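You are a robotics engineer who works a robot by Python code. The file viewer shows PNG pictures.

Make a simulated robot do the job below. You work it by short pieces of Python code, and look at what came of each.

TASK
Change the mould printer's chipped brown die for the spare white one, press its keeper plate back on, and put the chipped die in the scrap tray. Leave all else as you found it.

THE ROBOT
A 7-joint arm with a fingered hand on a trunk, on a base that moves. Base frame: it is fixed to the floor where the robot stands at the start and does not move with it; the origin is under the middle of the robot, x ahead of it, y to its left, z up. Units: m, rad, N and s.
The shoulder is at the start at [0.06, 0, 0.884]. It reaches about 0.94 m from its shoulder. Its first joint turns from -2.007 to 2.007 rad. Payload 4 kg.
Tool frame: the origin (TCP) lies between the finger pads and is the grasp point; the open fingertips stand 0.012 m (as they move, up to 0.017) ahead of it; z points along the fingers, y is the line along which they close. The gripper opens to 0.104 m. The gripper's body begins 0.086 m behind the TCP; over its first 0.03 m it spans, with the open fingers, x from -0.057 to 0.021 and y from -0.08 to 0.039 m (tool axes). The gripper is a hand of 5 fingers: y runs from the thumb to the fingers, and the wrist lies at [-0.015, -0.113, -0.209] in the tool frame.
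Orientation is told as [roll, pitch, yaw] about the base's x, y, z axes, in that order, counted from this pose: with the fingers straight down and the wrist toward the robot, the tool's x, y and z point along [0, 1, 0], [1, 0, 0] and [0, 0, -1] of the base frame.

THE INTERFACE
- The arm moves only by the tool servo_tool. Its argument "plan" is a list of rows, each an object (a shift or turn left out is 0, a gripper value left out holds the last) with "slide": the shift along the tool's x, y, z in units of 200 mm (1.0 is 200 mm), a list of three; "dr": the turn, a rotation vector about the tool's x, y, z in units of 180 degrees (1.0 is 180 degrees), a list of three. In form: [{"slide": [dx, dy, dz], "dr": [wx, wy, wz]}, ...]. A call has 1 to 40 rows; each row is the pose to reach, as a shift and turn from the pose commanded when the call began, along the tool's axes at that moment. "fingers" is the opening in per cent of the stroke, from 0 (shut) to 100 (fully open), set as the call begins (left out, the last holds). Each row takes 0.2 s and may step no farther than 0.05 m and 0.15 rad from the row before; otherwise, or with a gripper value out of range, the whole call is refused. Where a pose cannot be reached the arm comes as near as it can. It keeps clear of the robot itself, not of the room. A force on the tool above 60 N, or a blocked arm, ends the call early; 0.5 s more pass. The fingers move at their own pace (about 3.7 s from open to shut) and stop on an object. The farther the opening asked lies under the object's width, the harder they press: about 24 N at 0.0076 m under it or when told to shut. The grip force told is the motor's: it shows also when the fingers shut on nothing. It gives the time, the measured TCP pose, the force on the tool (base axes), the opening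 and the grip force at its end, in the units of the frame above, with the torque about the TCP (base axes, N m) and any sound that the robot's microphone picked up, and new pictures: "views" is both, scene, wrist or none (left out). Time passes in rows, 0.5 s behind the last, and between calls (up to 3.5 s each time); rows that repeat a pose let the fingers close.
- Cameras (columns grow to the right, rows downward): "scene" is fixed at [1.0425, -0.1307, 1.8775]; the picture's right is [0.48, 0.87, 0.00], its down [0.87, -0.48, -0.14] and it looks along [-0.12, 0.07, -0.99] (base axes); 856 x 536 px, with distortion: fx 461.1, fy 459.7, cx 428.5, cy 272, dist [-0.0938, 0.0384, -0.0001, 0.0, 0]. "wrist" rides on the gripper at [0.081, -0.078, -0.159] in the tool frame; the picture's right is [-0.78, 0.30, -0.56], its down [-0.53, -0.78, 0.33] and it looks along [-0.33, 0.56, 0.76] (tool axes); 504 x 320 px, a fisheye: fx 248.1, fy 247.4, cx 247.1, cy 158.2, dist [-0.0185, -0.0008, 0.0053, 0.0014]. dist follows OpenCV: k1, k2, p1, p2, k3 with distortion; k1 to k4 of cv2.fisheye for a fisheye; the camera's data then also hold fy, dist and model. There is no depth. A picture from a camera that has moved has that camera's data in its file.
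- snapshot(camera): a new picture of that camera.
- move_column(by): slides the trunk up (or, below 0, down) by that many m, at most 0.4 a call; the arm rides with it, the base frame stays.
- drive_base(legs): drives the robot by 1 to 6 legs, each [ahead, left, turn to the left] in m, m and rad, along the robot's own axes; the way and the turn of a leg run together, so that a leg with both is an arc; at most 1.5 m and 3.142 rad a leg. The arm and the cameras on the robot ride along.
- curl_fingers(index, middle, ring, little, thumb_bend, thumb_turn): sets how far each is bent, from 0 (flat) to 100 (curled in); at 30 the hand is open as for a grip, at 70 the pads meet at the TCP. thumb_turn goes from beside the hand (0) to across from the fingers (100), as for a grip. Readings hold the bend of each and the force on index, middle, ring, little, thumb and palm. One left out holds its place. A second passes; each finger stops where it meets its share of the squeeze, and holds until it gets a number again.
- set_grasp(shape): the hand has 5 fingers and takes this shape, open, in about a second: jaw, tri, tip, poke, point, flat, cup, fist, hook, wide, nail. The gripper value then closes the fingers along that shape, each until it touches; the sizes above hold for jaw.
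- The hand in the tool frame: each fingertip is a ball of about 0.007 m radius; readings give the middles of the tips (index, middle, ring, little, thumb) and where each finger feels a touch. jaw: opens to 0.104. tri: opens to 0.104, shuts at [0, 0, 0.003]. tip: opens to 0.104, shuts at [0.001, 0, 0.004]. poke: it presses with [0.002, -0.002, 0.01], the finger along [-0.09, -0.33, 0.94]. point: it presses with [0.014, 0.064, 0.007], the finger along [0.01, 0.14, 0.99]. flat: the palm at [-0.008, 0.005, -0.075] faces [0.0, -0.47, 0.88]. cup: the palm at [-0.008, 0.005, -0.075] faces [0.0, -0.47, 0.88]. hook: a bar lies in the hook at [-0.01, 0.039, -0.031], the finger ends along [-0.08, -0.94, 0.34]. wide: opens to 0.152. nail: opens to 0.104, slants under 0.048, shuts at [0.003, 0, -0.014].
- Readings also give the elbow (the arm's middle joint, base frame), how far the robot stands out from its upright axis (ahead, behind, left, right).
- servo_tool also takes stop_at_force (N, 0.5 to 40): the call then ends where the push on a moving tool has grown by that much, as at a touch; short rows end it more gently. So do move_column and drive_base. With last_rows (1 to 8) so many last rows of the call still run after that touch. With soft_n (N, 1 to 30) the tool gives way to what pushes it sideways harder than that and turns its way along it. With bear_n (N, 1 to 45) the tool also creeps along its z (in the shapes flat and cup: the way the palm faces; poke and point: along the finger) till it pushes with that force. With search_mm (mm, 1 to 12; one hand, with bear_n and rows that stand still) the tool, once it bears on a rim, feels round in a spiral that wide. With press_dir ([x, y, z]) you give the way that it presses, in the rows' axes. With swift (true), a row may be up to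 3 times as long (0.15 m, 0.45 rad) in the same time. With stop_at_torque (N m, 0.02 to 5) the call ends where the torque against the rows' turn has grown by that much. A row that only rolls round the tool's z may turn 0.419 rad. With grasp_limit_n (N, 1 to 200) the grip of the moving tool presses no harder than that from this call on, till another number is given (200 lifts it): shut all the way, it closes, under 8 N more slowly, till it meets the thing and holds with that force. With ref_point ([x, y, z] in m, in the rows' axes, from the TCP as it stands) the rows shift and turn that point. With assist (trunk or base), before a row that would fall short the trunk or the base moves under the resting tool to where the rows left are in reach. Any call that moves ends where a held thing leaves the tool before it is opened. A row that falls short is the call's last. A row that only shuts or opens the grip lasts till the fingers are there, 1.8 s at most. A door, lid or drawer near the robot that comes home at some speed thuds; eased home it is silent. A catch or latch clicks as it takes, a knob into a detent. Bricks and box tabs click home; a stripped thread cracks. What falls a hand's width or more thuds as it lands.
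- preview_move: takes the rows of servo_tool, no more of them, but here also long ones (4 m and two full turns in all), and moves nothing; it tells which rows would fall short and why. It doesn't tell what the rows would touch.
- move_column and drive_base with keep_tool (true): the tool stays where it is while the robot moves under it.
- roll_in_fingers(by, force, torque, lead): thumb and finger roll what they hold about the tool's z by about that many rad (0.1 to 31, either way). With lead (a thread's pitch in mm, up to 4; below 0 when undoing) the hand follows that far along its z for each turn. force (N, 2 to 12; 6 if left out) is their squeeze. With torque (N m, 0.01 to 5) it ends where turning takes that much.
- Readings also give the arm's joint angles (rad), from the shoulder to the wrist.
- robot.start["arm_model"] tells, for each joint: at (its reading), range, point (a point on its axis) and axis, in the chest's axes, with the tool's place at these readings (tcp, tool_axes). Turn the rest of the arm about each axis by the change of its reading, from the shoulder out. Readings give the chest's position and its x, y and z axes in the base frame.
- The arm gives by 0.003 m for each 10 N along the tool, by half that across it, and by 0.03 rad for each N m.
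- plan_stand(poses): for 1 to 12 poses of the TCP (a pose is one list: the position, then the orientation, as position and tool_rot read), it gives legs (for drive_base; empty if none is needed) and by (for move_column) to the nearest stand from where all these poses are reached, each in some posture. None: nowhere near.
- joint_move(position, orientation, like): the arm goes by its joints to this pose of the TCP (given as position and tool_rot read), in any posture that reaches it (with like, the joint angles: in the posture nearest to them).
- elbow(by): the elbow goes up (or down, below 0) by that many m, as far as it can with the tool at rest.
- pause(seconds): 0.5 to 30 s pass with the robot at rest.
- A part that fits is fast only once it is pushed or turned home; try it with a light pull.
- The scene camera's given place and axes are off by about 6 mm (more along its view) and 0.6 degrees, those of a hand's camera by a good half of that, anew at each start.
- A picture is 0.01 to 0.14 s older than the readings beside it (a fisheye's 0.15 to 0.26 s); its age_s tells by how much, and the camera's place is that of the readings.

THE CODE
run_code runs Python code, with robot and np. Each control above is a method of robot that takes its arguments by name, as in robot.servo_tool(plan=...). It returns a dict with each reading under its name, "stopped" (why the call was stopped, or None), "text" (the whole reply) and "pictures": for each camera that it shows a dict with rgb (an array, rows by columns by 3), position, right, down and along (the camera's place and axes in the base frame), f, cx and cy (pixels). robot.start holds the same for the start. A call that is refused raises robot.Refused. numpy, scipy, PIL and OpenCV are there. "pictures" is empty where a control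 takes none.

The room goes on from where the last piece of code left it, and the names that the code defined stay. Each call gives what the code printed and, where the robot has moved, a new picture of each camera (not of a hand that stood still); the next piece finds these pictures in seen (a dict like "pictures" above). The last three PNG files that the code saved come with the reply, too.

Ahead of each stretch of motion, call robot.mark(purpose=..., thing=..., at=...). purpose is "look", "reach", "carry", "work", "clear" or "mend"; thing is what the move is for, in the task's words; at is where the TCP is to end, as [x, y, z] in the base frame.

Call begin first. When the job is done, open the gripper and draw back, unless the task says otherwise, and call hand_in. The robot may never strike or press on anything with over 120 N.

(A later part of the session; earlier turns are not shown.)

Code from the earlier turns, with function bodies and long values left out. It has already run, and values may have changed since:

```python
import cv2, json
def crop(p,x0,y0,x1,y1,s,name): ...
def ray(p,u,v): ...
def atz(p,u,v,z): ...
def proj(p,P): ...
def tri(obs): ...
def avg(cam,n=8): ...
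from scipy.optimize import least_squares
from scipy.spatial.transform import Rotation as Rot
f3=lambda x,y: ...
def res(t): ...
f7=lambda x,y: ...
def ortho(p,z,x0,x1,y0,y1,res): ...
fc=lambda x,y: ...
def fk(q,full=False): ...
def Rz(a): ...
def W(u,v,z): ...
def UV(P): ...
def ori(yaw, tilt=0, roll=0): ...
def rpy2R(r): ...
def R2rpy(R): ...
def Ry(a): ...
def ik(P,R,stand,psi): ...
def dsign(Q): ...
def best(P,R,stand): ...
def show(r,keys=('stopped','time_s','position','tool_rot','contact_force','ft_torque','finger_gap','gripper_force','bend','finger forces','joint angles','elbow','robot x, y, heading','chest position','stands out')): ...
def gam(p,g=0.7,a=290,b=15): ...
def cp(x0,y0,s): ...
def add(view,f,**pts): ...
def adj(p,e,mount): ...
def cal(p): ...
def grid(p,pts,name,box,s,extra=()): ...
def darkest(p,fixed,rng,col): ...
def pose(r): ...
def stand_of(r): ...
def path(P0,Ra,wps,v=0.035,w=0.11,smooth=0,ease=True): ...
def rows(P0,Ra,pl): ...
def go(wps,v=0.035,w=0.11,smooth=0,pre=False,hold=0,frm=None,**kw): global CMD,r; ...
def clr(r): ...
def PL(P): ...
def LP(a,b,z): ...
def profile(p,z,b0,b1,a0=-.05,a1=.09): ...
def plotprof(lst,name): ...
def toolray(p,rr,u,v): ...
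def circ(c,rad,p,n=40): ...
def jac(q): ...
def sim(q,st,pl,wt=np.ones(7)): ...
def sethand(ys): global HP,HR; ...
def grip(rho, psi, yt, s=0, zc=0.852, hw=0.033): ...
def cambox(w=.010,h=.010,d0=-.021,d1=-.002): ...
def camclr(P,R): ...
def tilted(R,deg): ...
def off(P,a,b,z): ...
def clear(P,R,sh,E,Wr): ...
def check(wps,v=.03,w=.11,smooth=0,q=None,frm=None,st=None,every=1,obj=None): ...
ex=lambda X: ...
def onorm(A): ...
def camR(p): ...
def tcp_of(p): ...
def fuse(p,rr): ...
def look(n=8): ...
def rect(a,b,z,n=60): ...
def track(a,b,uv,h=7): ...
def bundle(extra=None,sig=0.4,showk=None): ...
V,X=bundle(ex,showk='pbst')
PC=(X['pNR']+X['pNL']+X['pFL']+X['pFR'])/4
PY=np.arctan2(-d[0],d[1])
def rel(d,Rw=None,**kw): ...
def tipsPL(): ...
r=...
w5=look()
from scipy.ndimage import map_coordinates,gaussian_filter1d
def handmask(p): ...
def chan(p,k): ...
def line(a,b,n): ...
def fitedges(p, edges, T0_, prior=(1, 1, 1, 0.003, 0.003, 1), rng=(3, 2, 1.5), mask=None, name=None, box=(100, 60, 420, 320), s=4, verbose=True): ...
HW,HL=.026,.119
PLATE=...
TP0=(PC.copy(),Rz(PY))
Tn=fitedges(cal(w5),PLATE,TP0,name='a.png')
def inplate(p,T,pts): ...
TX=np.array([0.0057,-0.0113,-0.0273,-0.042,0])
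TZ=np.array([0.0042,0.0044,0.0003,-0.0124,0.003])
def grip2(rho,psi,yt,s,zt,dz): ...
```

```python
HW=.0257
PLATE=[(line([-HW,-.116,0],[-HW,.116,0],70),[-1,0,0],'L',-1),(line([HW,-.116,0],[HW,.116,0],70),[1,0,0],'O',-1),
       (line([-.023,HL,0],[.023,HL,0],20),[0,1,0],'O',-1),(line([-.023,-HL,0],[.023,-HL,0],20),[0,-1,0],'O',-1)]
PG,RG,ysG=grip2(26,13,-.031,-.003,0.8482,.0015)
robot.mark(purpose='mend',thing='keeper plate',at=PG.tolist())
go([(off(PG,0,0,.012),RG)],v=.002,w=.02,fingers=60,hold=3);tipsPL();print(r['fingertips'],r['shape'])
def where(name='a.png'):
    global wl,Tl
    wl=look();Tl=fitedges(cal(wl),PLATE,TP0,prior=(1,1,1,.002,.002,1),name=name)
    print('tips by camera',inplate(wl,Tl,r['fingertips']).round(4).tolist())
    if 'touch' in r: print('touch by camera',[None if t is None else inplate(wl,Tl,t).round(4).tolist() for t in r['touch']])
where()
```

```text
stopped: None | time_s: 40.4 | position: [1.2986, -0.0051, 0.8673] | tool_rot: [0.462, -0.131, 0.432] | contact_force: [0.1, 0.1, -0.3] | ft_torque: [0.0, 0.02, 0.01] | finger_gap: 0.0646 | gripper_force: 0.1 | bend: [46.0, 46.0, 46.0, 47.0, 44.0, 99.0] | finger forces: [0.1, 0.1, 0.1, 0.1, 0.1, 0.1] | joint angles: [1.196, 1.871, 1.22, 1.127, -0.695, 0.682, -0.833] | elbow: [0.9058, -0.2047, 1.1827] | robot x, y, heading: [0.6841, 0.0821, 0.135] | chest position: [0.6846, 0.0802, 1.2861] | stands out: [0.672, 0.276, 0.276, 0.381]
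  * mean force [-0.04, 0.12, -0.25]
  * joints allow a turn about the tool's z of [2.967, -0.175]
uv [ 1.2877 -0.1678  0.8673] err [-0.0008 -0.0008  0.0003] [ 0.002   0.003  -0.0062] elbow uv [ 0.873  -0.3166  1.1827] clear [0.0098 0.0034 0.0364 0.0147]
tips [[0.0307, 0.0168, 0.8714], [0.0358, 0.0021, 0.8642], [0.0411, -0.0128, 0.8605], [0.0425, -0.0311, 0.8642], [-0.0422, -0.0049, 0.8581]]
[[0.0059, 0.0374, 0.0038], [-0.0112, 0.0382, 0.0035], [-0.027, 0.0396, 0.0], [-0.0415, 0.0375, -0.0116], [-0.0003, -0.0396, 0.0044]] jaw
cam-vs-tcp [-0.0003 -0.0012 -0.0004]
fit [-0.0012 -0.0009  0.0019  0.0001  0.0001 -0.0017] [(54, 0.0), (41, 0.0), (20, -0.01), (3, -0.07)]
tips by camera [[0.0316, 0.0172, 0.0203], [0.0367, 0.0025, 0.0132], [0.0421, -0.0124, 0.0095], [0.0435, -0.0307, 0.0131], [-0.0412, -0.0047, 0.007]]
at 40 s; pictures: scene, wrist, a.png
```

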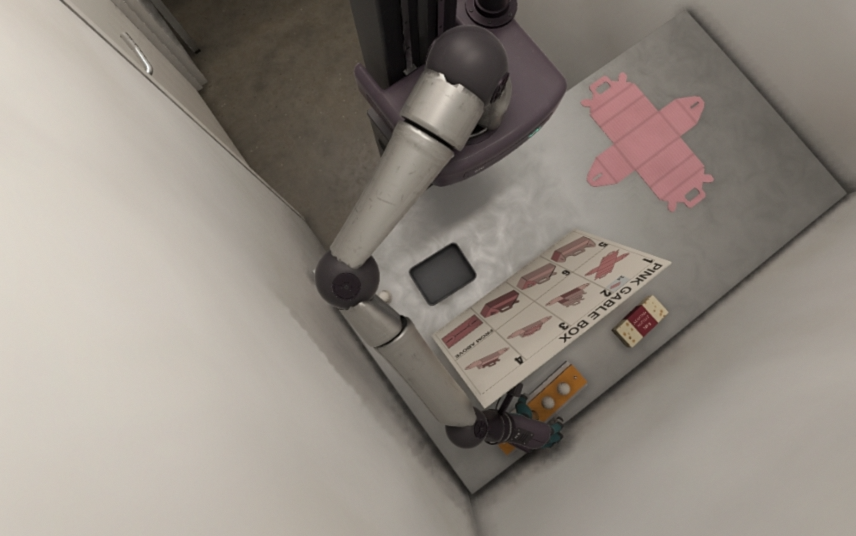

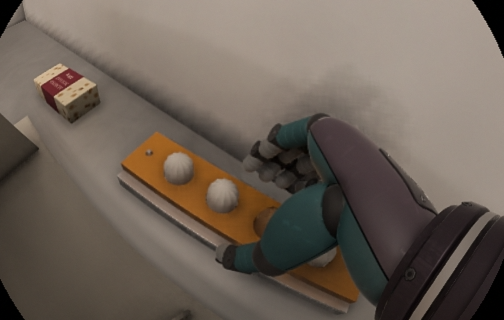

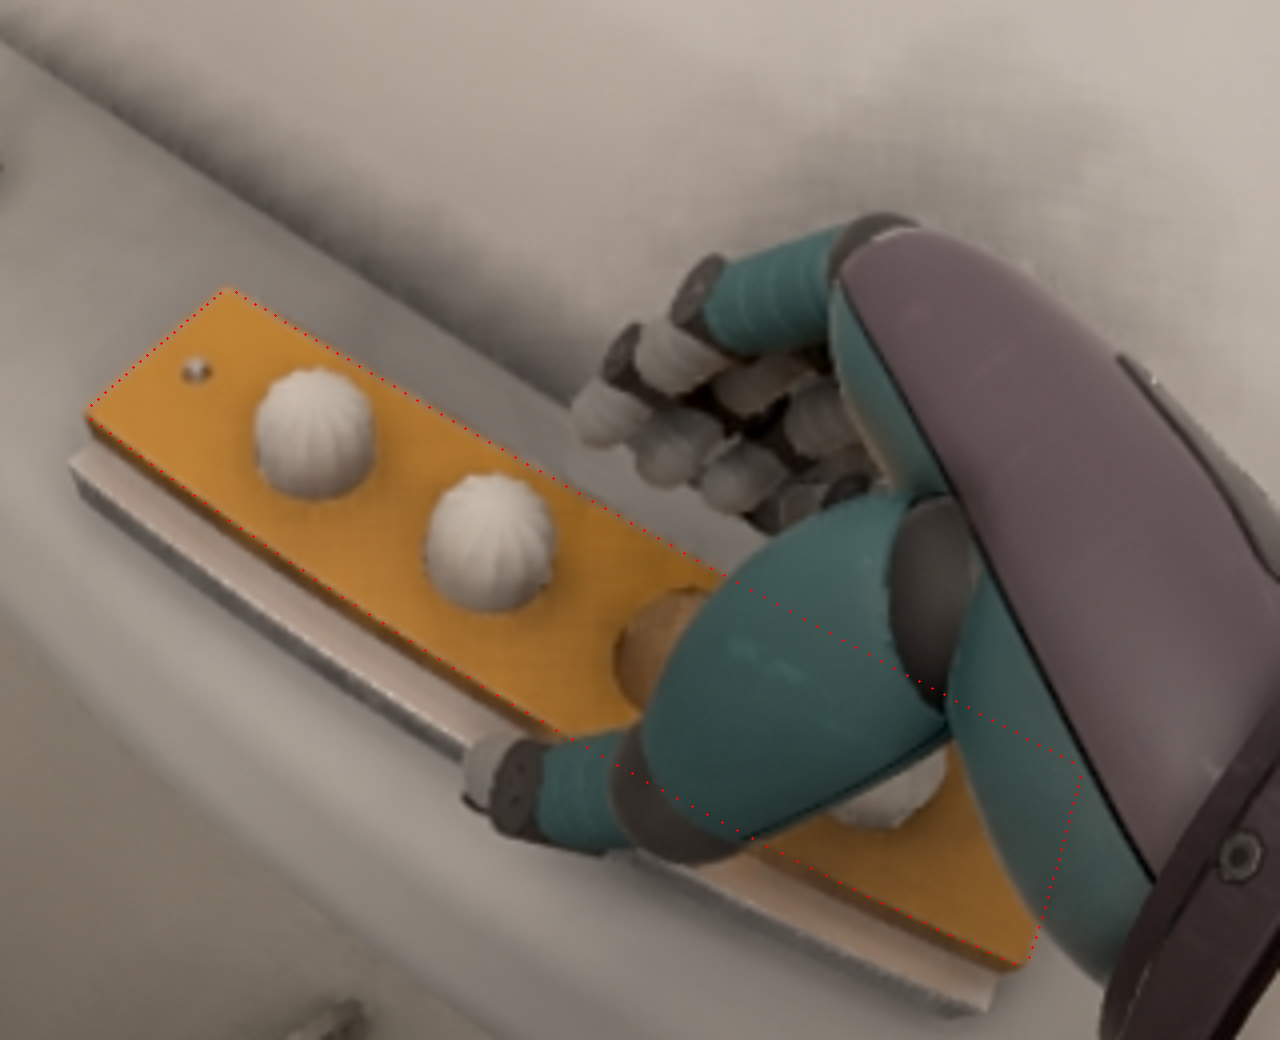

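```python
robot.mark(purpose='reach',thing='keeper plate',at=PG.tolist())
rel([0,0,-.0112],v=.004,stop_at_force=5);tipsPL()
rel([0,0,0],hold=5,fingers=35,grasp_limit_n=4);tipsPL();print(r['fingertips'])
where()
```

```text
stopped: None | time_s: 41.7 | position: [1.2991, -0.0051, 0.8569] | tool_rot: [0.462, -0.131, 0.432] | contact_force: [0.9, -0.4, -0.3] | ft_torque: [-0.01, 0.02, 0.0] | finger_gap: 0.0646 | gripper_force: 0.0 | bend: [46.0, 46.0, 46.0, 46.0, 44.0, 99.0] | finger forces: [0.1, 0.0, 0.0, 0.0, 0.1, 0.0] | joint angles: [1.185, 1.894, 1.222, 1.1, -0.693, 0.686, -0.857] | elbow: [0.9058, -0.2023, 1.1707] | robot x, y, heading: [0.6841, 0.0821, 0.135] | chest position: [0.6846, 0.0802, 1.2861] | stands out: [0.673, 0.276, 0.276, 0.378]
  * joints allow a turn about the tool's z of [2.967, -0.175]
uv [ 1.2882 -0.1679  0.8569] err [0.0005 0.     0.0008] [0. 0. 0.] elbow uv [ 0.8733 -0.3142  1.1707] clear [0.0096 0.003  0.0388 0.0204]
tips [[0.0312, 0.0167, 0.861], [0.0363, 0.002, 0.8538], [0.0416, -0.0129, 0.8501], [0.0455, -0.0312, 0.8539], [-0.0417, -0.005, 0.8477]]
stopped: None | time_s: 43.4 | position: [1.2993, -0.0051, 0.8571] | tool_rot: [0.461, -0.134, 0.433] | contact_force: [1.5, 0.8, 1.5] | ft_torque: [0.01, -0.04, 0.04] | finger_gap: 0.0436 | gripper_force: 4.2 | bend: [56.0, 51.0, 53.0, 58.0, 53.0, 100.0] | finger forces: [0.0, 3.6, 0.5, 0.1, 2.8, 0.1] | joint angles: [1.187, 1.894, 1.223, 1.1, -0.693, 0.686, -0.859] | elbow: [0.9058, -0.2023, 1.1707] | robot x, y, heading: [0.6841, 0.0821, 0.135] | chest position: [0.6846, 0.0803, 1.2861] | stands out: [0.67, 0.276, 0.276, 0.378]
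  * mean force [1.07, 0.28, 0.89]
  * touch [None, [-0.0111, 0.0277, 0.0067], [-0.025, 0.0237, 0.0005], None, [-0.0021, -0.0237, 0.0042]]
  * joints allow a turn about the tool's z of [2.967, -0.175]
uv [ 1.2884 -0.1679  0.8571] err [0.0002 0.     0.0002] [ 0.0004 -0.0031  0.0009] elbow uv [ 0.8733 -0.3142  1.1707] clear [0.0096 0.0028 0.0388 0.0202]
tips [[0.0199, 0.014, 0.8596], [0.0299, 0.001, 0.8537], [0.0324, -0.0155, 0.849], [0.0322, -0.0341, 0.8527], [-0.0312, -0.0035, 0.8508]]
touch [None, [0.0264, 0.0012, 0.85], [0.0259, -0.0144, 0.8488], None, [-0.0257, -0.0033, 0.8493]]
[[0.0058, 0.0255, 0.0039], [-0.0106, 0.0316, 0.0033], [-0.0275, 0.0298, -0.0001], [-0.0418, 0.026, -0.0119], [-0.0002, -0.0289, 0.0026]]
cam-vs-tcp [-0.0003  0.0001 -0.0016]
fit [-0.0012 -0.0003  0.0014  0.0004  0.0002 -0.0028] [(51, -0.0), (38, -0.09), (20, 0.01), (1, -0.1)]
tips by camera [[0.0209, 0.0145, 0.0084], [0.031, 0.0014, 0.0025], [0.0336, -0.0151, -0.0022], [0.0333, -0.0336, 0.0015], [-0.0301, -0.0033, -0.0004]]
touch by camera [None, [[0.0274, 0.0017, -0.0013]], [[0.027, -0.014, -0.0024]], None, [[-0.0246, -0.003, -0.0019]]]
at 43 s; pictures: scene, wrist, a.png
```

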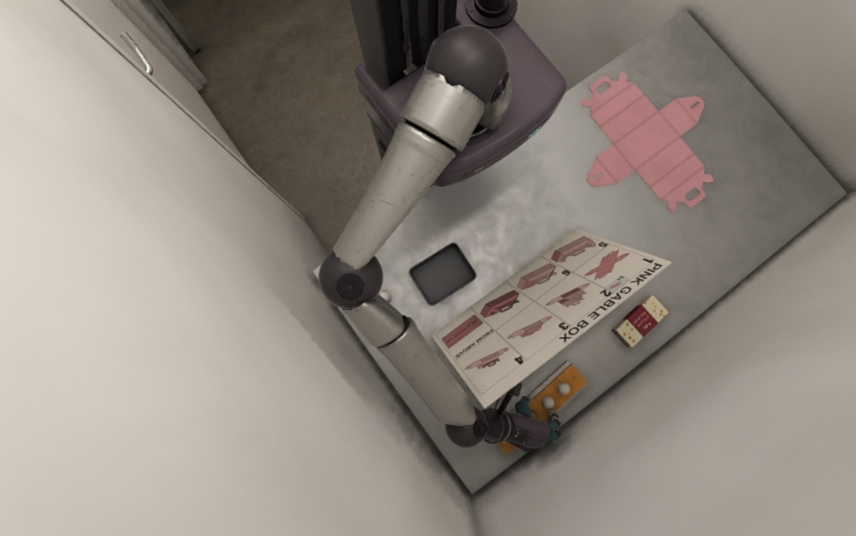

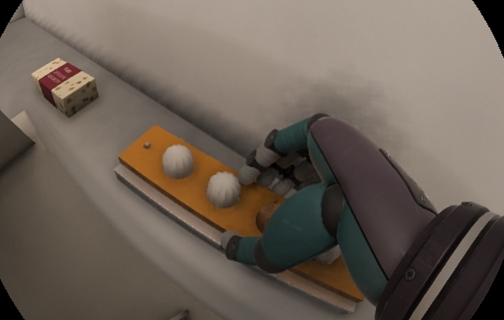

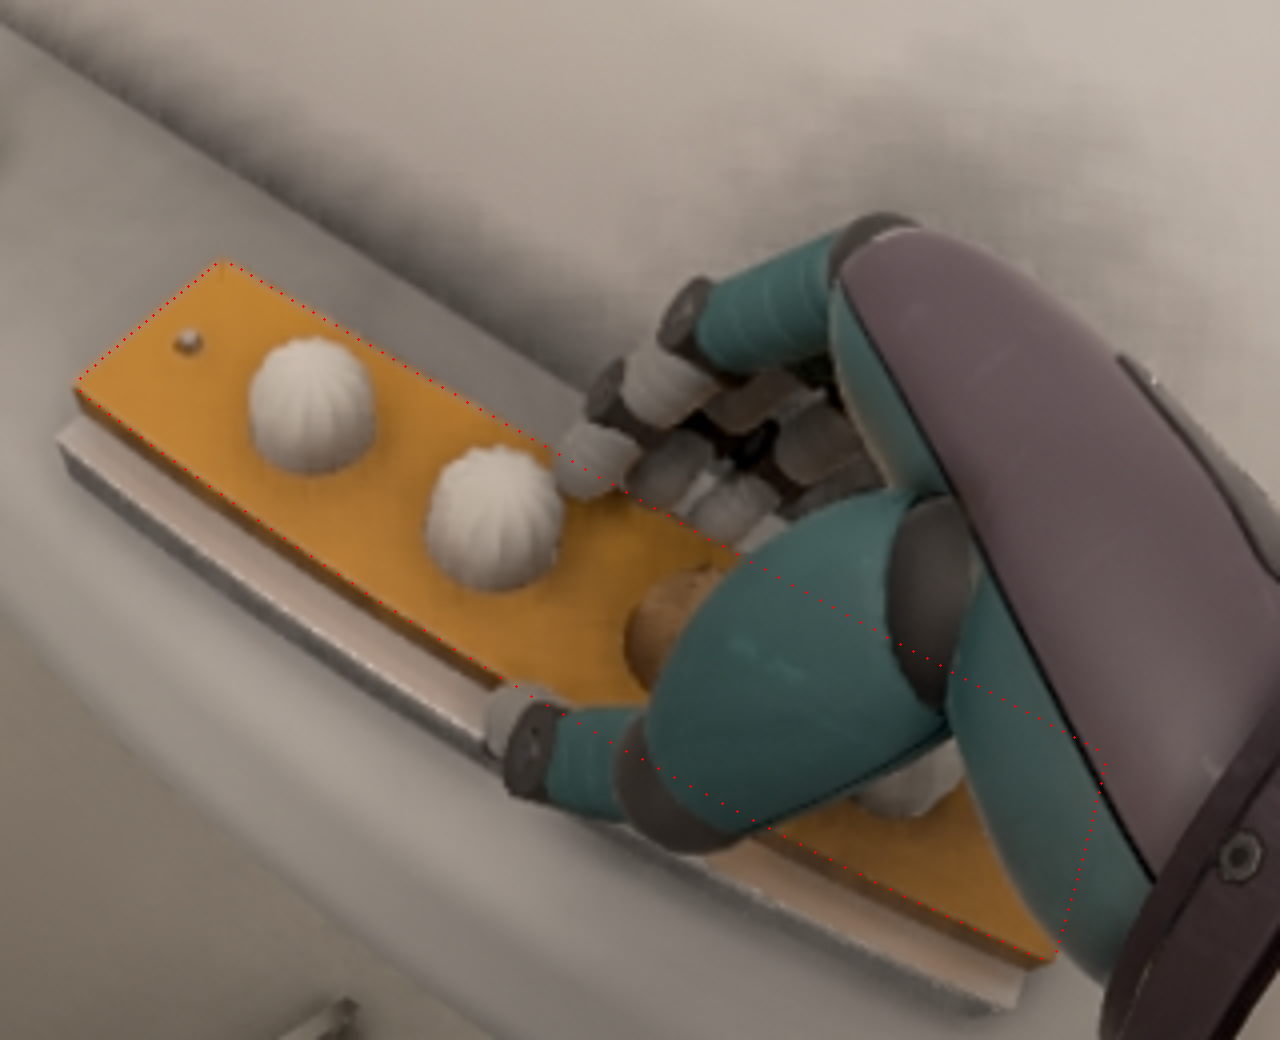

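```python
rel([0,0,-.011],v=.002,stop_at_force=14,hold=1);tipsPL();print(r['fingertips'])
where()
```

```text
stopped: stopped in row 7: the force on the tool changed by as much as was asked; the commanded pose now lies on the row's line, as far along as the tool got | time_s: 45.2 | position: [1.2992, -0.0053, 0.8569] | tool_rot: [0.456, -0.137, 0.438] | contact_force: [0.2, 1.7, 4.8] | ft_torque: [0.0, -0.04, 0.0] | finger_gap: 0.0435 | gripper_force: 3.9 | bend: [56.0, 51.0, 53.0, 58.0, 54.0, 100.0] | finger forces: [0.0, 3.9, 0.3, 0.0, 4.5, 0.0] | joint angles: [1.185, 1.895, 1.222, 1.096, -0.689, 0.684, -0.869] | elbow: [0.908, -0.201, 1.1728] | robot x, y, heading: [0.6841, 0.0821, 0.135] | chest position: [0.6842, 0.0804, 1.286] | stands out: [0.67, 0.276, 0.276, 0.378]
  * touch [None, [-0.011, 0.0279, 0.0065], [-0.0278, 0.0255, 0.0022], None, [-0.0012, -0.0252, 0.0051]]
  * joints allow a turn about the tool's z of [2.967, -0.175]
  * stopped in row 7 the force on the tool changed by as much as was asked; the commanded pose now lies on the row's line, as far along as the tool got
uv [ 1.2883 -0.1681  0.8569] err [-0.0001 -0.0002  0.0108] [-0.0032 -0.0048  0.0043] elbow uv [ 0.8756 -0.3132  1.1728] clear [0.0095 0.003  0.0398 0.0198]
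tips [[0.0197, 0.014, 0.8594], [0.0298, 0.0009, 0.8537], [0.0324, -0.0156, 0.8491], [0.0322, -0.0342, 0.8528], [-0.0315, -0.0023, 0.8501]]
touch [None, [0.0264, 0.0012, 0.8501], [0.0284, -0.0158, 0.8463], None, [-0.0274, -0.0028, 0.8484]]
[[0.0058, 0.0255, 0.0039], [-0.0106, 0.0316, 0.0033], [-0.0275, 0.0298, -0.0001], [-0.0418, 0.026, -0.0119], [0.001, -0.0288, 0.0037]]
cam-vs-tcp [ 0.0003 -0.0002 -0.0018]
fit [-0.0011 -0.0001  0.0026  0.0003  0.0002 -0.0041] [(53, 0.01), (37, -0.01), (20, -0.0), (1, -0.1)]
tips by camera [[0.0209, 0.014, 0.0069], [0.031, 0.001, 0.0012], [0.0337, -0.0155, -0.0034], [0.0336, -0.034, 0.0003], [-0.0303, -0.0024, -0.0024]]
touch by camera [None, [[0.0276, 0.0013, -0.0024]], [[0.0297, -0.0157, -0.0062]], None, [[-0.0262, -0.0029, -0.0041]]]
at 45 s; pictures: scene, wrist, a.png
```

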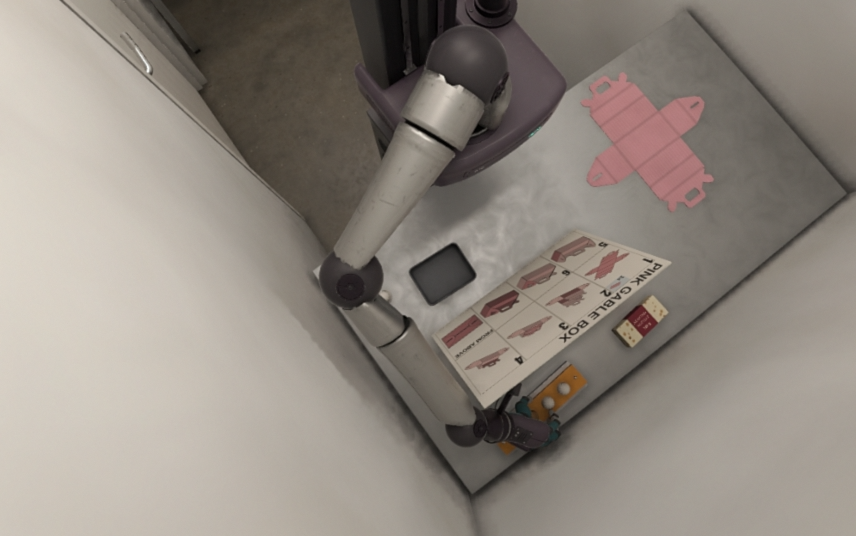

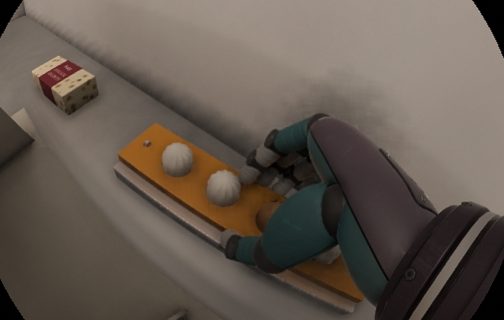

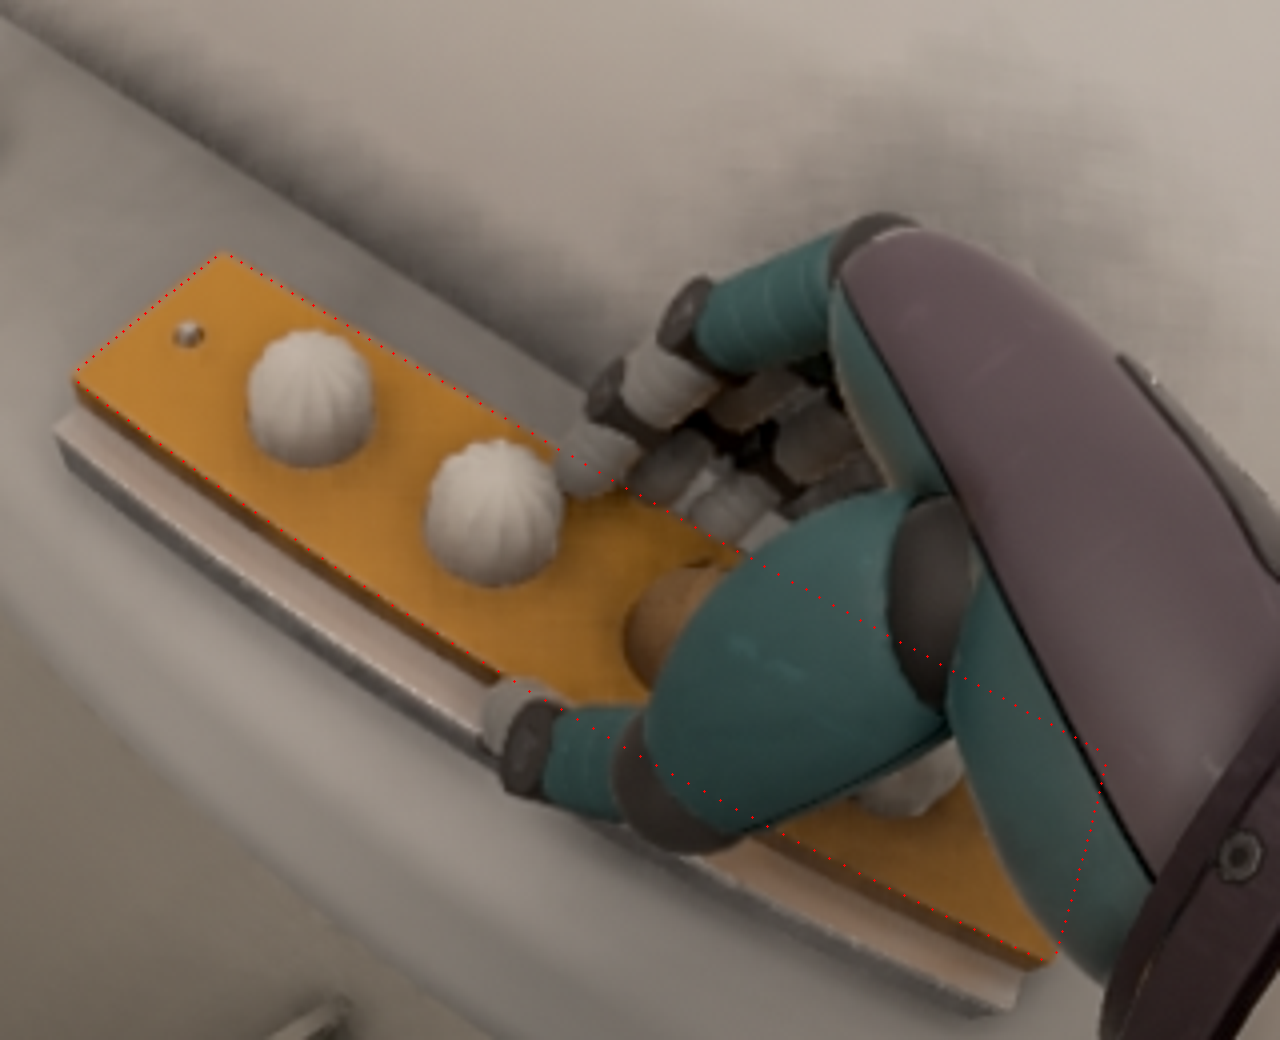

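```python
rel([0,0,-.002],hold=4,fingers=33,grasp_limit_n=200);tipsPL();print(r['fingertips'])
where()
```

```text
stopped: None | time_s: 46.9 | position: [1.2994, -0.0051, 0.8549] | tool_rot: [0.456, -0.142, 0.436] | contact_force: [0.2, 0.8, 7.7] | ft_torque: [0.02, -0.17, 0.01] | finger_gap: 0.0386 | gripper_force: 16.0 | bend: [62.0, 51.0, 53.0, 58.0, 55.0, 100.0] | finger forces: [1.1, 9.6, 2.7, 0.7, 12.3, 0.1] | joint angles: [1.189, 1.897, 1.223, 1.098, -0.688, 0.682, -0.873] | elbow: [0.9037, -0.201, 1.1729] | robot x, y, heading: [0.6841, 0.0821, 0.135] | chest position: [0.6846, 0.0797, 1.2837] | stands out: [0.668, 0.276, 0.276, 0.378]
  * mean force [-0.39, -0.35, 6.64]
  * touch [[0.0108, 0.0164, 0.0048], [-0.0106, 0.0289, 0.0073], [-0.027, 0.0266, 0.0013], [-0.0418, 0.0217, -0.0095], [-0.0007, -0.022, 0.004]]
  * joints allow a turn about the tool's z of [2.967, -0.175]
uv [ 1.2885 -0.1679  0.8549] err [0.0002 0.0002 0.    ] [ 0.0021 -0.0045 -0.002 ] elbow uv [ 0.8714 -0.3127  1.1729] clear [0.0093 0.0029 0.0403 0.0206]
tips [[0.0137, 0.012, 0.8571], [0.0303, 0.0019, 0.8517], [0.0326, -0.0155, 0.8472], [0.0324, -0.0341, 0.8509], [-0.029, -0.0023, 0.8485]]
touch [[0.0099, 0.0168, 0.8577], [0.0276, 0.0022, 0.8479], [0.0295, -0.0151, 0.8457], [0.0283, -0.0339, 0.8482], [-0.0242, -0.0019, 0.8479]]
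[[0.0054, 0.0189, 0.0032], [-0.0099, 0.032, 0.0038], [-0.0275, 0.0298, -0.0001], [-0.0418, 0.026, -0.0119], [0.0005, -0.0266, 0.0032]]
cam-vs-tcp [-0.0005 -0.0029  0.    ]
fit [-0.0008 -0.0009  0.0009  0.0004 -0.0001 -0.0023] [(50, 0.0), (35, -0.0), (20, 0.0), (1, 0.01)]
tips by camera [[0.0139, 0.0116, 0.0072], [0.0305, 0.0016, 0.0018], [0.0329, -0.0159, -0.0027], [0.0327, -0.0344, 0.0011], [-0.0288, -0.0028, -0.0014]]
touch by camera [[[0.0101, 0.0164, 0.0077]], [[0.0278, 0.0019, -0.002]], [[0.0297, -0.0155, -0.0041]], [[0.0286, -0.0343, -0.0017]], [[-0.024, -0.0024, -0.0019]]]
at 47 s; pictures: scene, wrist, a.png
```

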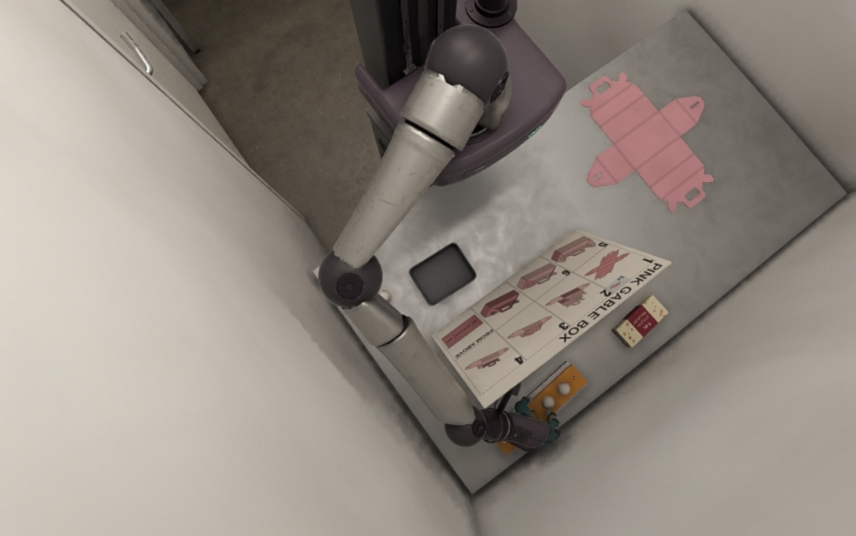

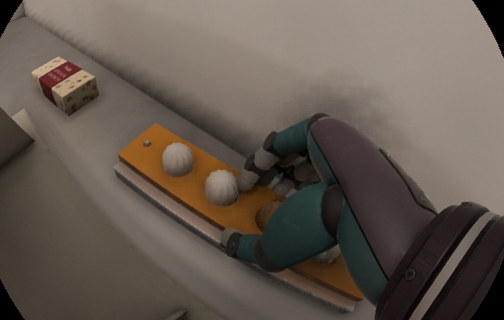

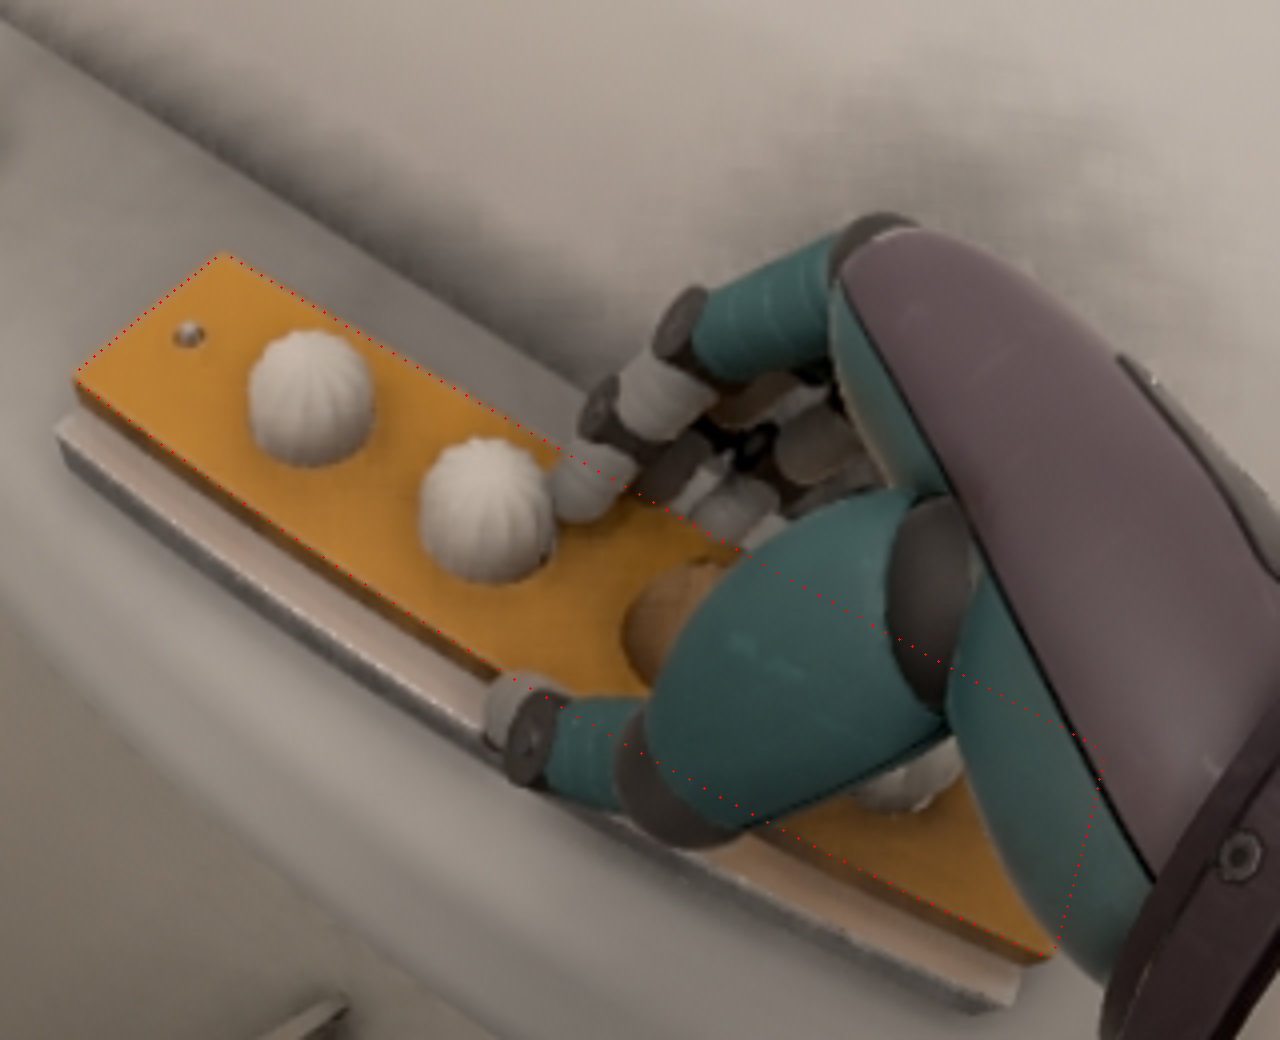

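```python
def wr():
    F=np.array(r.get('mean force',r['contact_force']));P,R=pose(r);M=np.array(r['ft_torque'])+np.cross(P-(PC-[0,0,.003]),F)
    print('F',(F@Rz(PY)).round(1),'M',(M@Rz(PY)).round(2))
r=robot.curl_fingers(index=42,middle=46);show(r);tipsPL();print(r['fingertips']);wr()
```

```text
stopped: None | time_s: 47.8 | position: [1.2972, -0.0067, 0.856] | tool_rot: [0.453, -0.14, 0.439] | contact_force: [-4.9, -1.7, 6.4] | ft_torque: [-0.09, -0.25, 0.08] | finger_gap: 0.0539 | gripper_force: 11.6 | bend: [43.0, 46.0, 52.0, 57.0, 55.0, 100.0] | finger forces: [0.0, 0.1, 9.0, 2.6, 12.3, 0.1] | joint angles: [1.192, 1.895, 1.22, 1.103, -0.691, 0.681, -0.874] | elbow: [0.9065, -0.2029, 1.1724] | robot x, y, heading: [0.684, 0.0821, 0.135] | chest position: [0.6831, 0.0792, 1.2832] | stands out: [0.669, 0.276, 0.276, 0.379]
  * mean force [-3.85, -1.13, 6.57]
  * touch [None, None, [-0.0289, 0.0285, 0.0046], [-0.0436, 0.0227, -0.0098], [-0.0007, -0.0205, 0.0019]]
tips [[0.0344, 0.0162, 0.8632], [0.0336, 0.0023, 0.8531], [0.0314, -0.0162, 0.8467], [0.0306, -0.0359, 0.8522], [-0.0299, -0.003, 0.8513]]
touch [None, None, [0.0294, -0.0159, 0.8434], [0.0273, -0.0364, 0.849], [-0.0253, -0.0037, 0.8511]]
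[[0.0061, 0.0432, 0.0017], [-0.0101, 0.038, 0.0043], [-0.0282, 0.0308, 0.0015], [-0.0426, 0.0264, -0.0123], [0.0012, -0.0247, 0.002]]
F [-4.  -0.3  6.6] M [-0.13 -0.23  0.08]
at 48 s; pictures: scene, wrist
```

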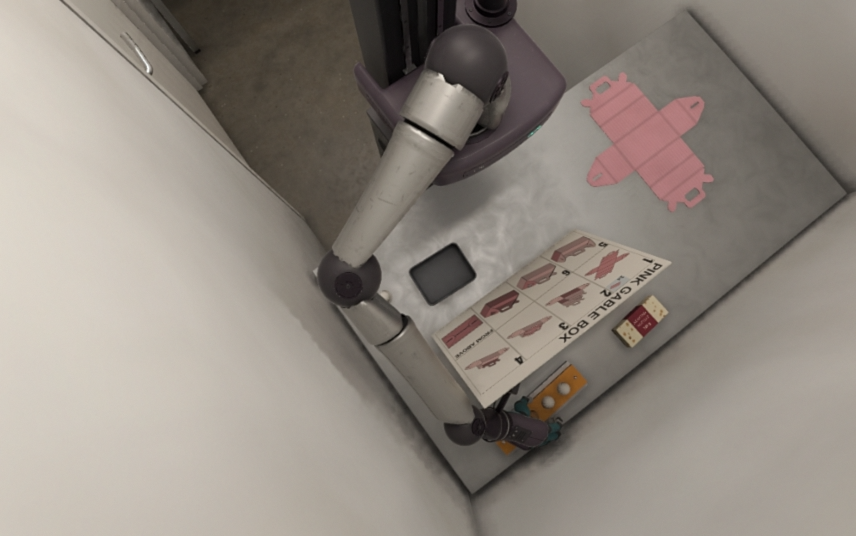

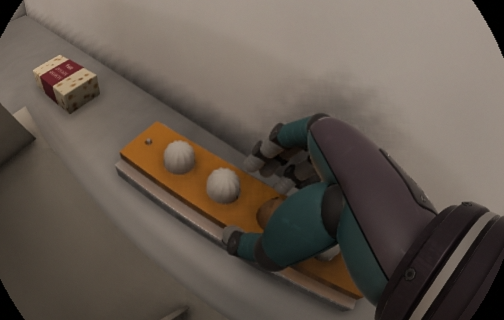

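```python
r=robot.curl_fingers(middle=72,little=78);show(r);tipsPL();print(r['fingertips']);wr();where()
```

```text
stopped: None | time_s: 49.1 | position: [1.2981, -0.0044, 0.8562] | tool_rot: [0.453, -0.139, 0.442] | contact_force: [-0.8, 0.2, 6.3] | ft_torque: [-0.04, -0.27, 0.24] | finger_gap: 0.0565 | gripper_force: 15.2 | bend: [42.0, 48.0, 53.0, 58.0, 54.0, 100.0] | finger forces: [0.0, 7.2, 3.3, 6.1, 13.9, 0.1] | joint angles: [1.187, 1.894, 1.222, 1.1, -0.689, 0.684, -0.873] | elbow: [0.9039, -0.1988, 1.1726] | robot x, y, heading: [0.6842, 0.0821, 0.135] | chest position: [0.6841, 0.0796, 1.2839] | stands out: [0.668, 0.276, 0.276, 0.378]
  * mean force [-1.91, -0.18, 6.52]
  * touch [None, [-0.0144, 0.0308, 0.0112], [-0.0256, 0.0251, 0.001], [-0.0425, 0.0194, -0.0102], [-0.0009, -0.022, 0.0038]]
tips [[0.0357, 0.0184, 0.8633], [0.0318, 0.0017, 0.8491], [0.032, -0.0148, 0.8485], [0.0296, -0.035, 0.8499], [-0.0299, -0.0025, 0.8502]]
touch [None, [0.0293, 0.0023, 0.8443], [0.0266, -0.0133, 0.8477], [0.0253, -0.0342, 0.8495], [-0.0253, -0.0014, 0.8494]]
[[0.0061, 0.0432, 0.0017], [-0.0134, 0.0337, 0.0067], [-0.028, 0.0301, -0.0003], [-0.0441, 0.0234, -0.0108], [-0.0003, -0.0266, 0.0024]]
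F [-1.9  0.2  6.5] M [-0.08 -0.25  0.24]
cam-vs-tcp [ 0.0003 -0.0011 -0.0003]
fit [-0.0009  0.0002  0.0017  0.0003  0.0007 -0.0026] [(51, 0.03), (41, -0.0), (20, -0.04), (1, -0.43)]
tips by camera [[0.0366, 0.0177, 0.0124], [0.0327, 0.001, -0.0018], [0.033, -0.0155, -0.0023], [0.0306, -0.0357, -0.0008], [-0.029, -0.0034, -0.0006]]
touch by camera [None, [[0.0303, 0.0015, -0.0066]], [[0.0276, -0.014, -0.0031]], [[0.0264, -0.035, -0.0012]], [[-0.0243, -0.0022, -0.0015]]]
at 49 s; pictures: scene, wrist, a.png
```

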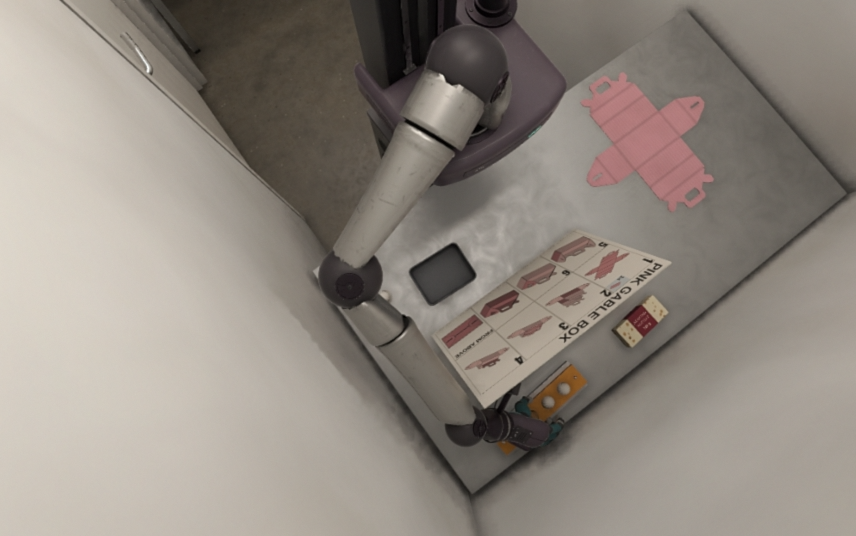

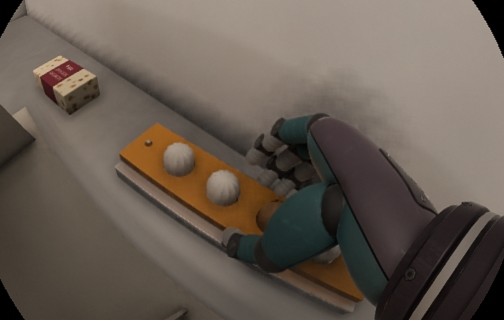

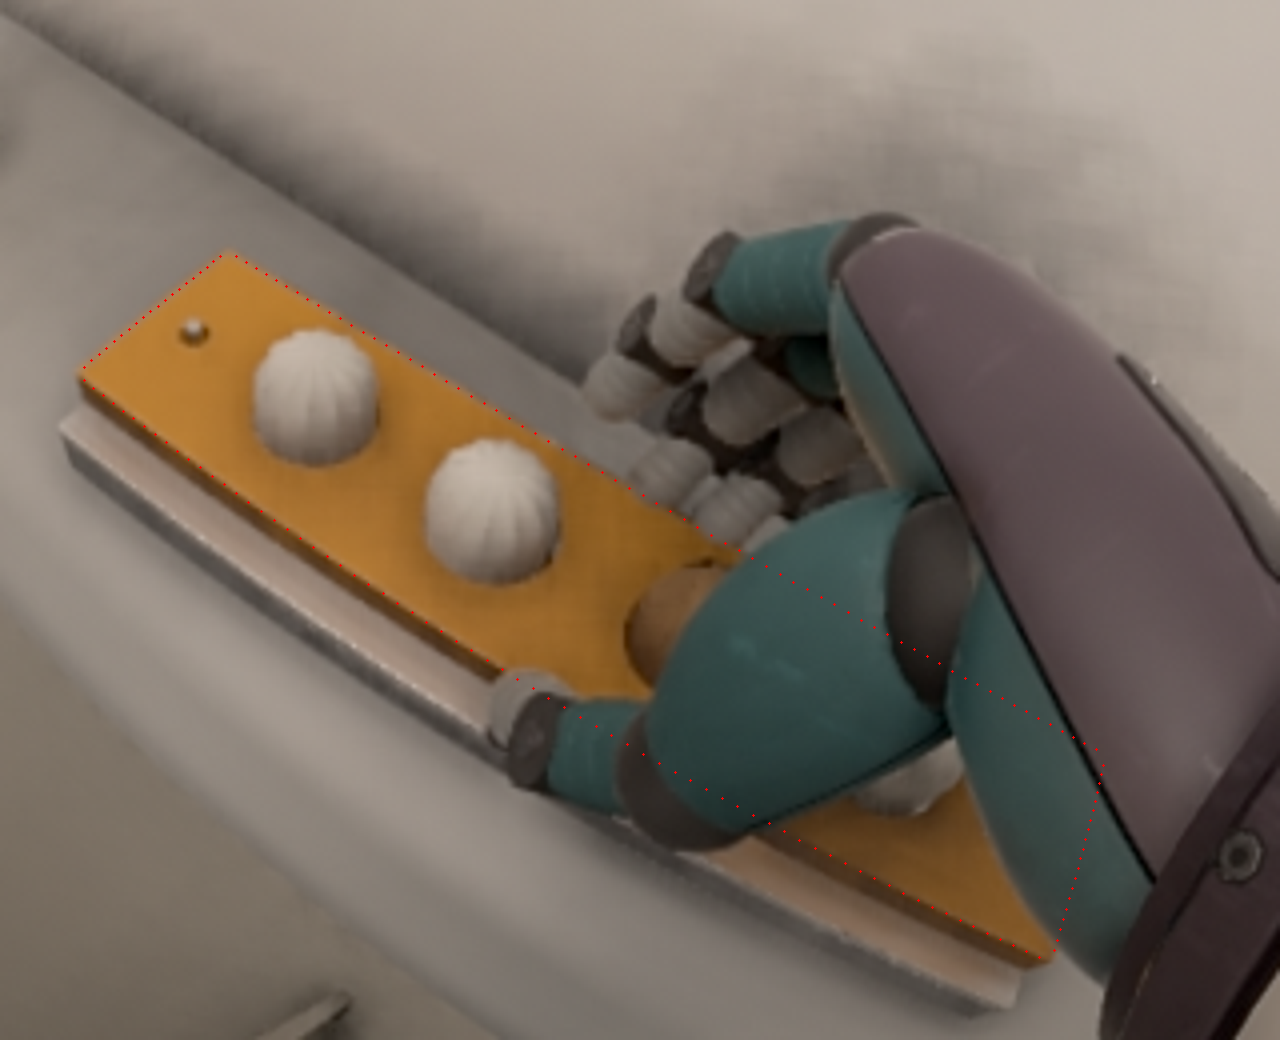

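```python
robot.mark(purpose='work',thing='keeper plate',at=(pose(r)[0]+[0,0,.03]).tolist())
r=robot.curl_fingers(ring=72);print(r['finger forces']);wr()
def relp(a,b,z,tilt=0,roll=0,yaw=0,about=None,**kw):
    P,R=pose(r);c=P if about is None else np.array(about)
    D=Rz(PY)@Rot.from_rotvec(np.radians([roll,tilt,yaw])).as_matrix()@Rz(-PY)
    return go([(off(c+D@(P-c),a,b,z),D@R)],**kw)
relp(.001,0,.0035,tilt=-2.2,about=LP(-.026,0,.848),w=.02,hold=2);tipsPL();wr()
```

```text
[0.0, 4.4, 15.5, 4.7, 12.1, 0.1]
F [-0.3  1.   8.8] M [-0.22 -0.38  0.18]
stopped: None | time_s: 51.1 | position: [1.2981, -0.0058, 0.8568] | tool_rot: [0.444, -0.168, 0.441] | contact_force: [-2.2, 0.3, 2.4] | ft_torque: [-0.04, -0.03, 0.23] | finger_gap: 0.0571 | gripper_force: 14.3 | bend: [42.0, 48.0, 53.0, 58.0, 54.0, 100.0] | finger forces: [0.0, 4.2, 5.5, 3.9, 14.4, 0.0] | joint angles: [1.206, 1.908, 1.232, 1.117, -0.691, 0.668, -0.901] | elbow: [0.9003, -0.2038, 1.1693] | robot x, y, heading: [0.6841, 0.0821, 0.135] | chest position: [0.6842, 0.0793, 1.2838] | stands out: [0.665, 0.276, 0.276, 0.38]
  * mean force [-1.98, 0.2, 3.12]
  * touch [None, [-0.0129, 0.0282, 0.008], [-0.0287, 0.025, 0.0043], [-0.0439, 0.0205, -0.009], [-0.0026, -0.0232, 0.0036]]
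  * joints allow a turn about the tool's z of [2.967, -0.175]
uv [ 1.2871 -0.1684  0.8568] err [-0.0008  0.0002 -0.0044] [-0.001   0.011  -0.0007] elbow uv [ 0.8677 -0.315   1.1693] clear [0.0098 0.0051 0.038  0.016 ]
tips [[0.0352, 0.017, 0.8651], [0.0308, -0.0001, 0.8492], [0.0296, -0.0175, 0.8476], [0.0295, -0.0364, 0.8521], [-0.0304, -0.004, 0.8495]]
touch [None, [0.0263, 0.0001, 0.8489], [0.0274, -0.016, 0.845], [0.0266, -0.0361, 0.8496], [-0.0261, -0.0045, 0.8486]]
F [-1.9  0.6  3.1] M [-0.05 -0.03  0.23]
at 51 s; pictures: scene, wrist
```

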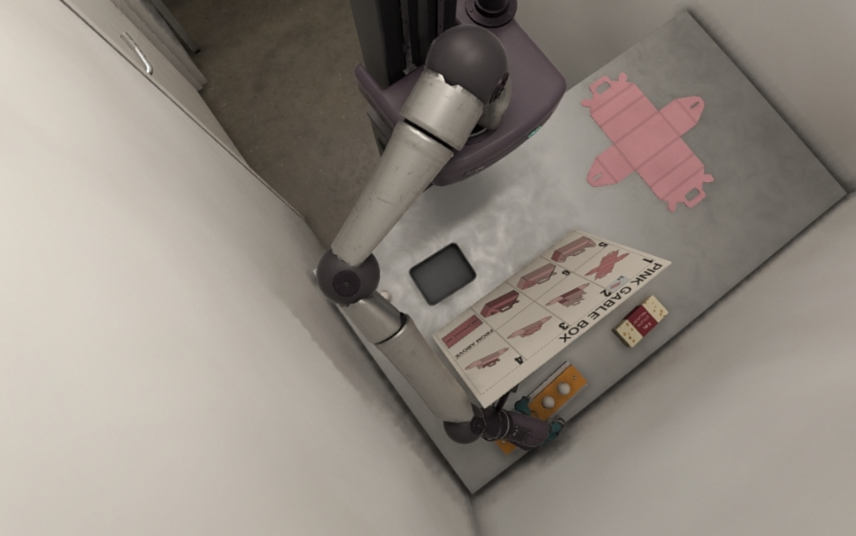

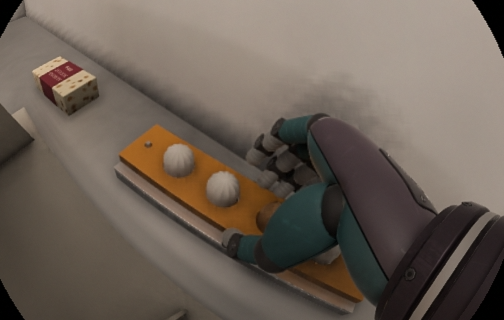

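```python
z0=r['position'][2];Fprev=9
for dz in(.008,.004,.004,.004):
    relp(.0004,0,dz,v=.01);wr();tipsPL()
    Fz=r['contact_force'][2]
    if r['stopped'] or Fz>Fprev-1 or r['position'][2]-z0>.007: break
    Fprev=Fz
where()
```

```text
stopped: None | time_s: 51.9 | position: [1.2979, -0.0045, 0.8644] | tool_rot: [0.446, -0.168, 0.433] | contact_force: [-5.1, -0.2, -0.9] | ft_torque: [-0.02, -0.02, -0.01] | finger_gap: 0.0527 | gripper_force: 6.3 | bend: [42.0, 52.0, 54.0, 63.0, 56.0, 100.0] | finger forces: [0.0, 0.7, 3.3, 0.0, 8.2, 0.1] | joint angles: [1.213, 1.89, 1.225, 1.141, -0.688, 0.654, -0.88] | elbow: [0.8993, -0.205, 1.1706] | robot x, y, heading: [0.684, 0.0821, 0.135] | chest position: [0.6842, 0.0792, 1.2838] | stands out: [0.663, 0.276, 0.276, 0.382]
  * touch [None, [-0.0139, 0.0282, 0.0144], [-0.0299, 0.0238, 0.0062], None, [-0.0075, -0.0245, 0.0099]]
  * joints allow a turn about the tool's z of [2.967, -0.175]
uv [ 1.2871 -0.1671  0.8644] err [-0.0006  0.0012 -0.0004] [ 0.0018  0.0008 -0.0077] elbow uv [ 0.8665 -0.3161  1.1706] clear [0.0086 0.0053 0.0369 0.012 ]
F [-5.   0.9 -0.9] M [-0.04 -0.11 -0.  ]
tips [[0.0354, 0.018, 0.8727], [0.0263, -0.0007, 0.8566], [0.0289, -0.0156, 0.854], [0.0225, -0.0363, 0.8584], [-0.0264, -0.0019, 0.8589]]
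touch [None, [0.027, 0.0032, 0.8504], [0.0266, -0.0153, 0.8501], None, [-0.0257, -0.0047, 0.8483]]
cam-vs-tcp [-0.001  0.    -0.001]
fit [-0.0023 -0.      0.0029  0.0003  0.0002 -0.0049] [(52, -0.0), (38, -0.0), (20, -0.01), (2, -0.04)]
tips by camera [[0.0371, 0.0183, 0.0203], [0.0281, -0.0004, 0.0042], [0.0308, -0.0153, 0.0016], [0.0245, -0.036, 0.0061], [-0.0246, -0.0019, 0.0065]]
touch by camera [None, [[0.0288, 0.0035, -0.002]], [[0.0285, -0.0151, -0.0023]], None, [[-0.0238, -0.0047, -0.0041]]]
at 52 s; pictures: scene, wrist, a.png
```

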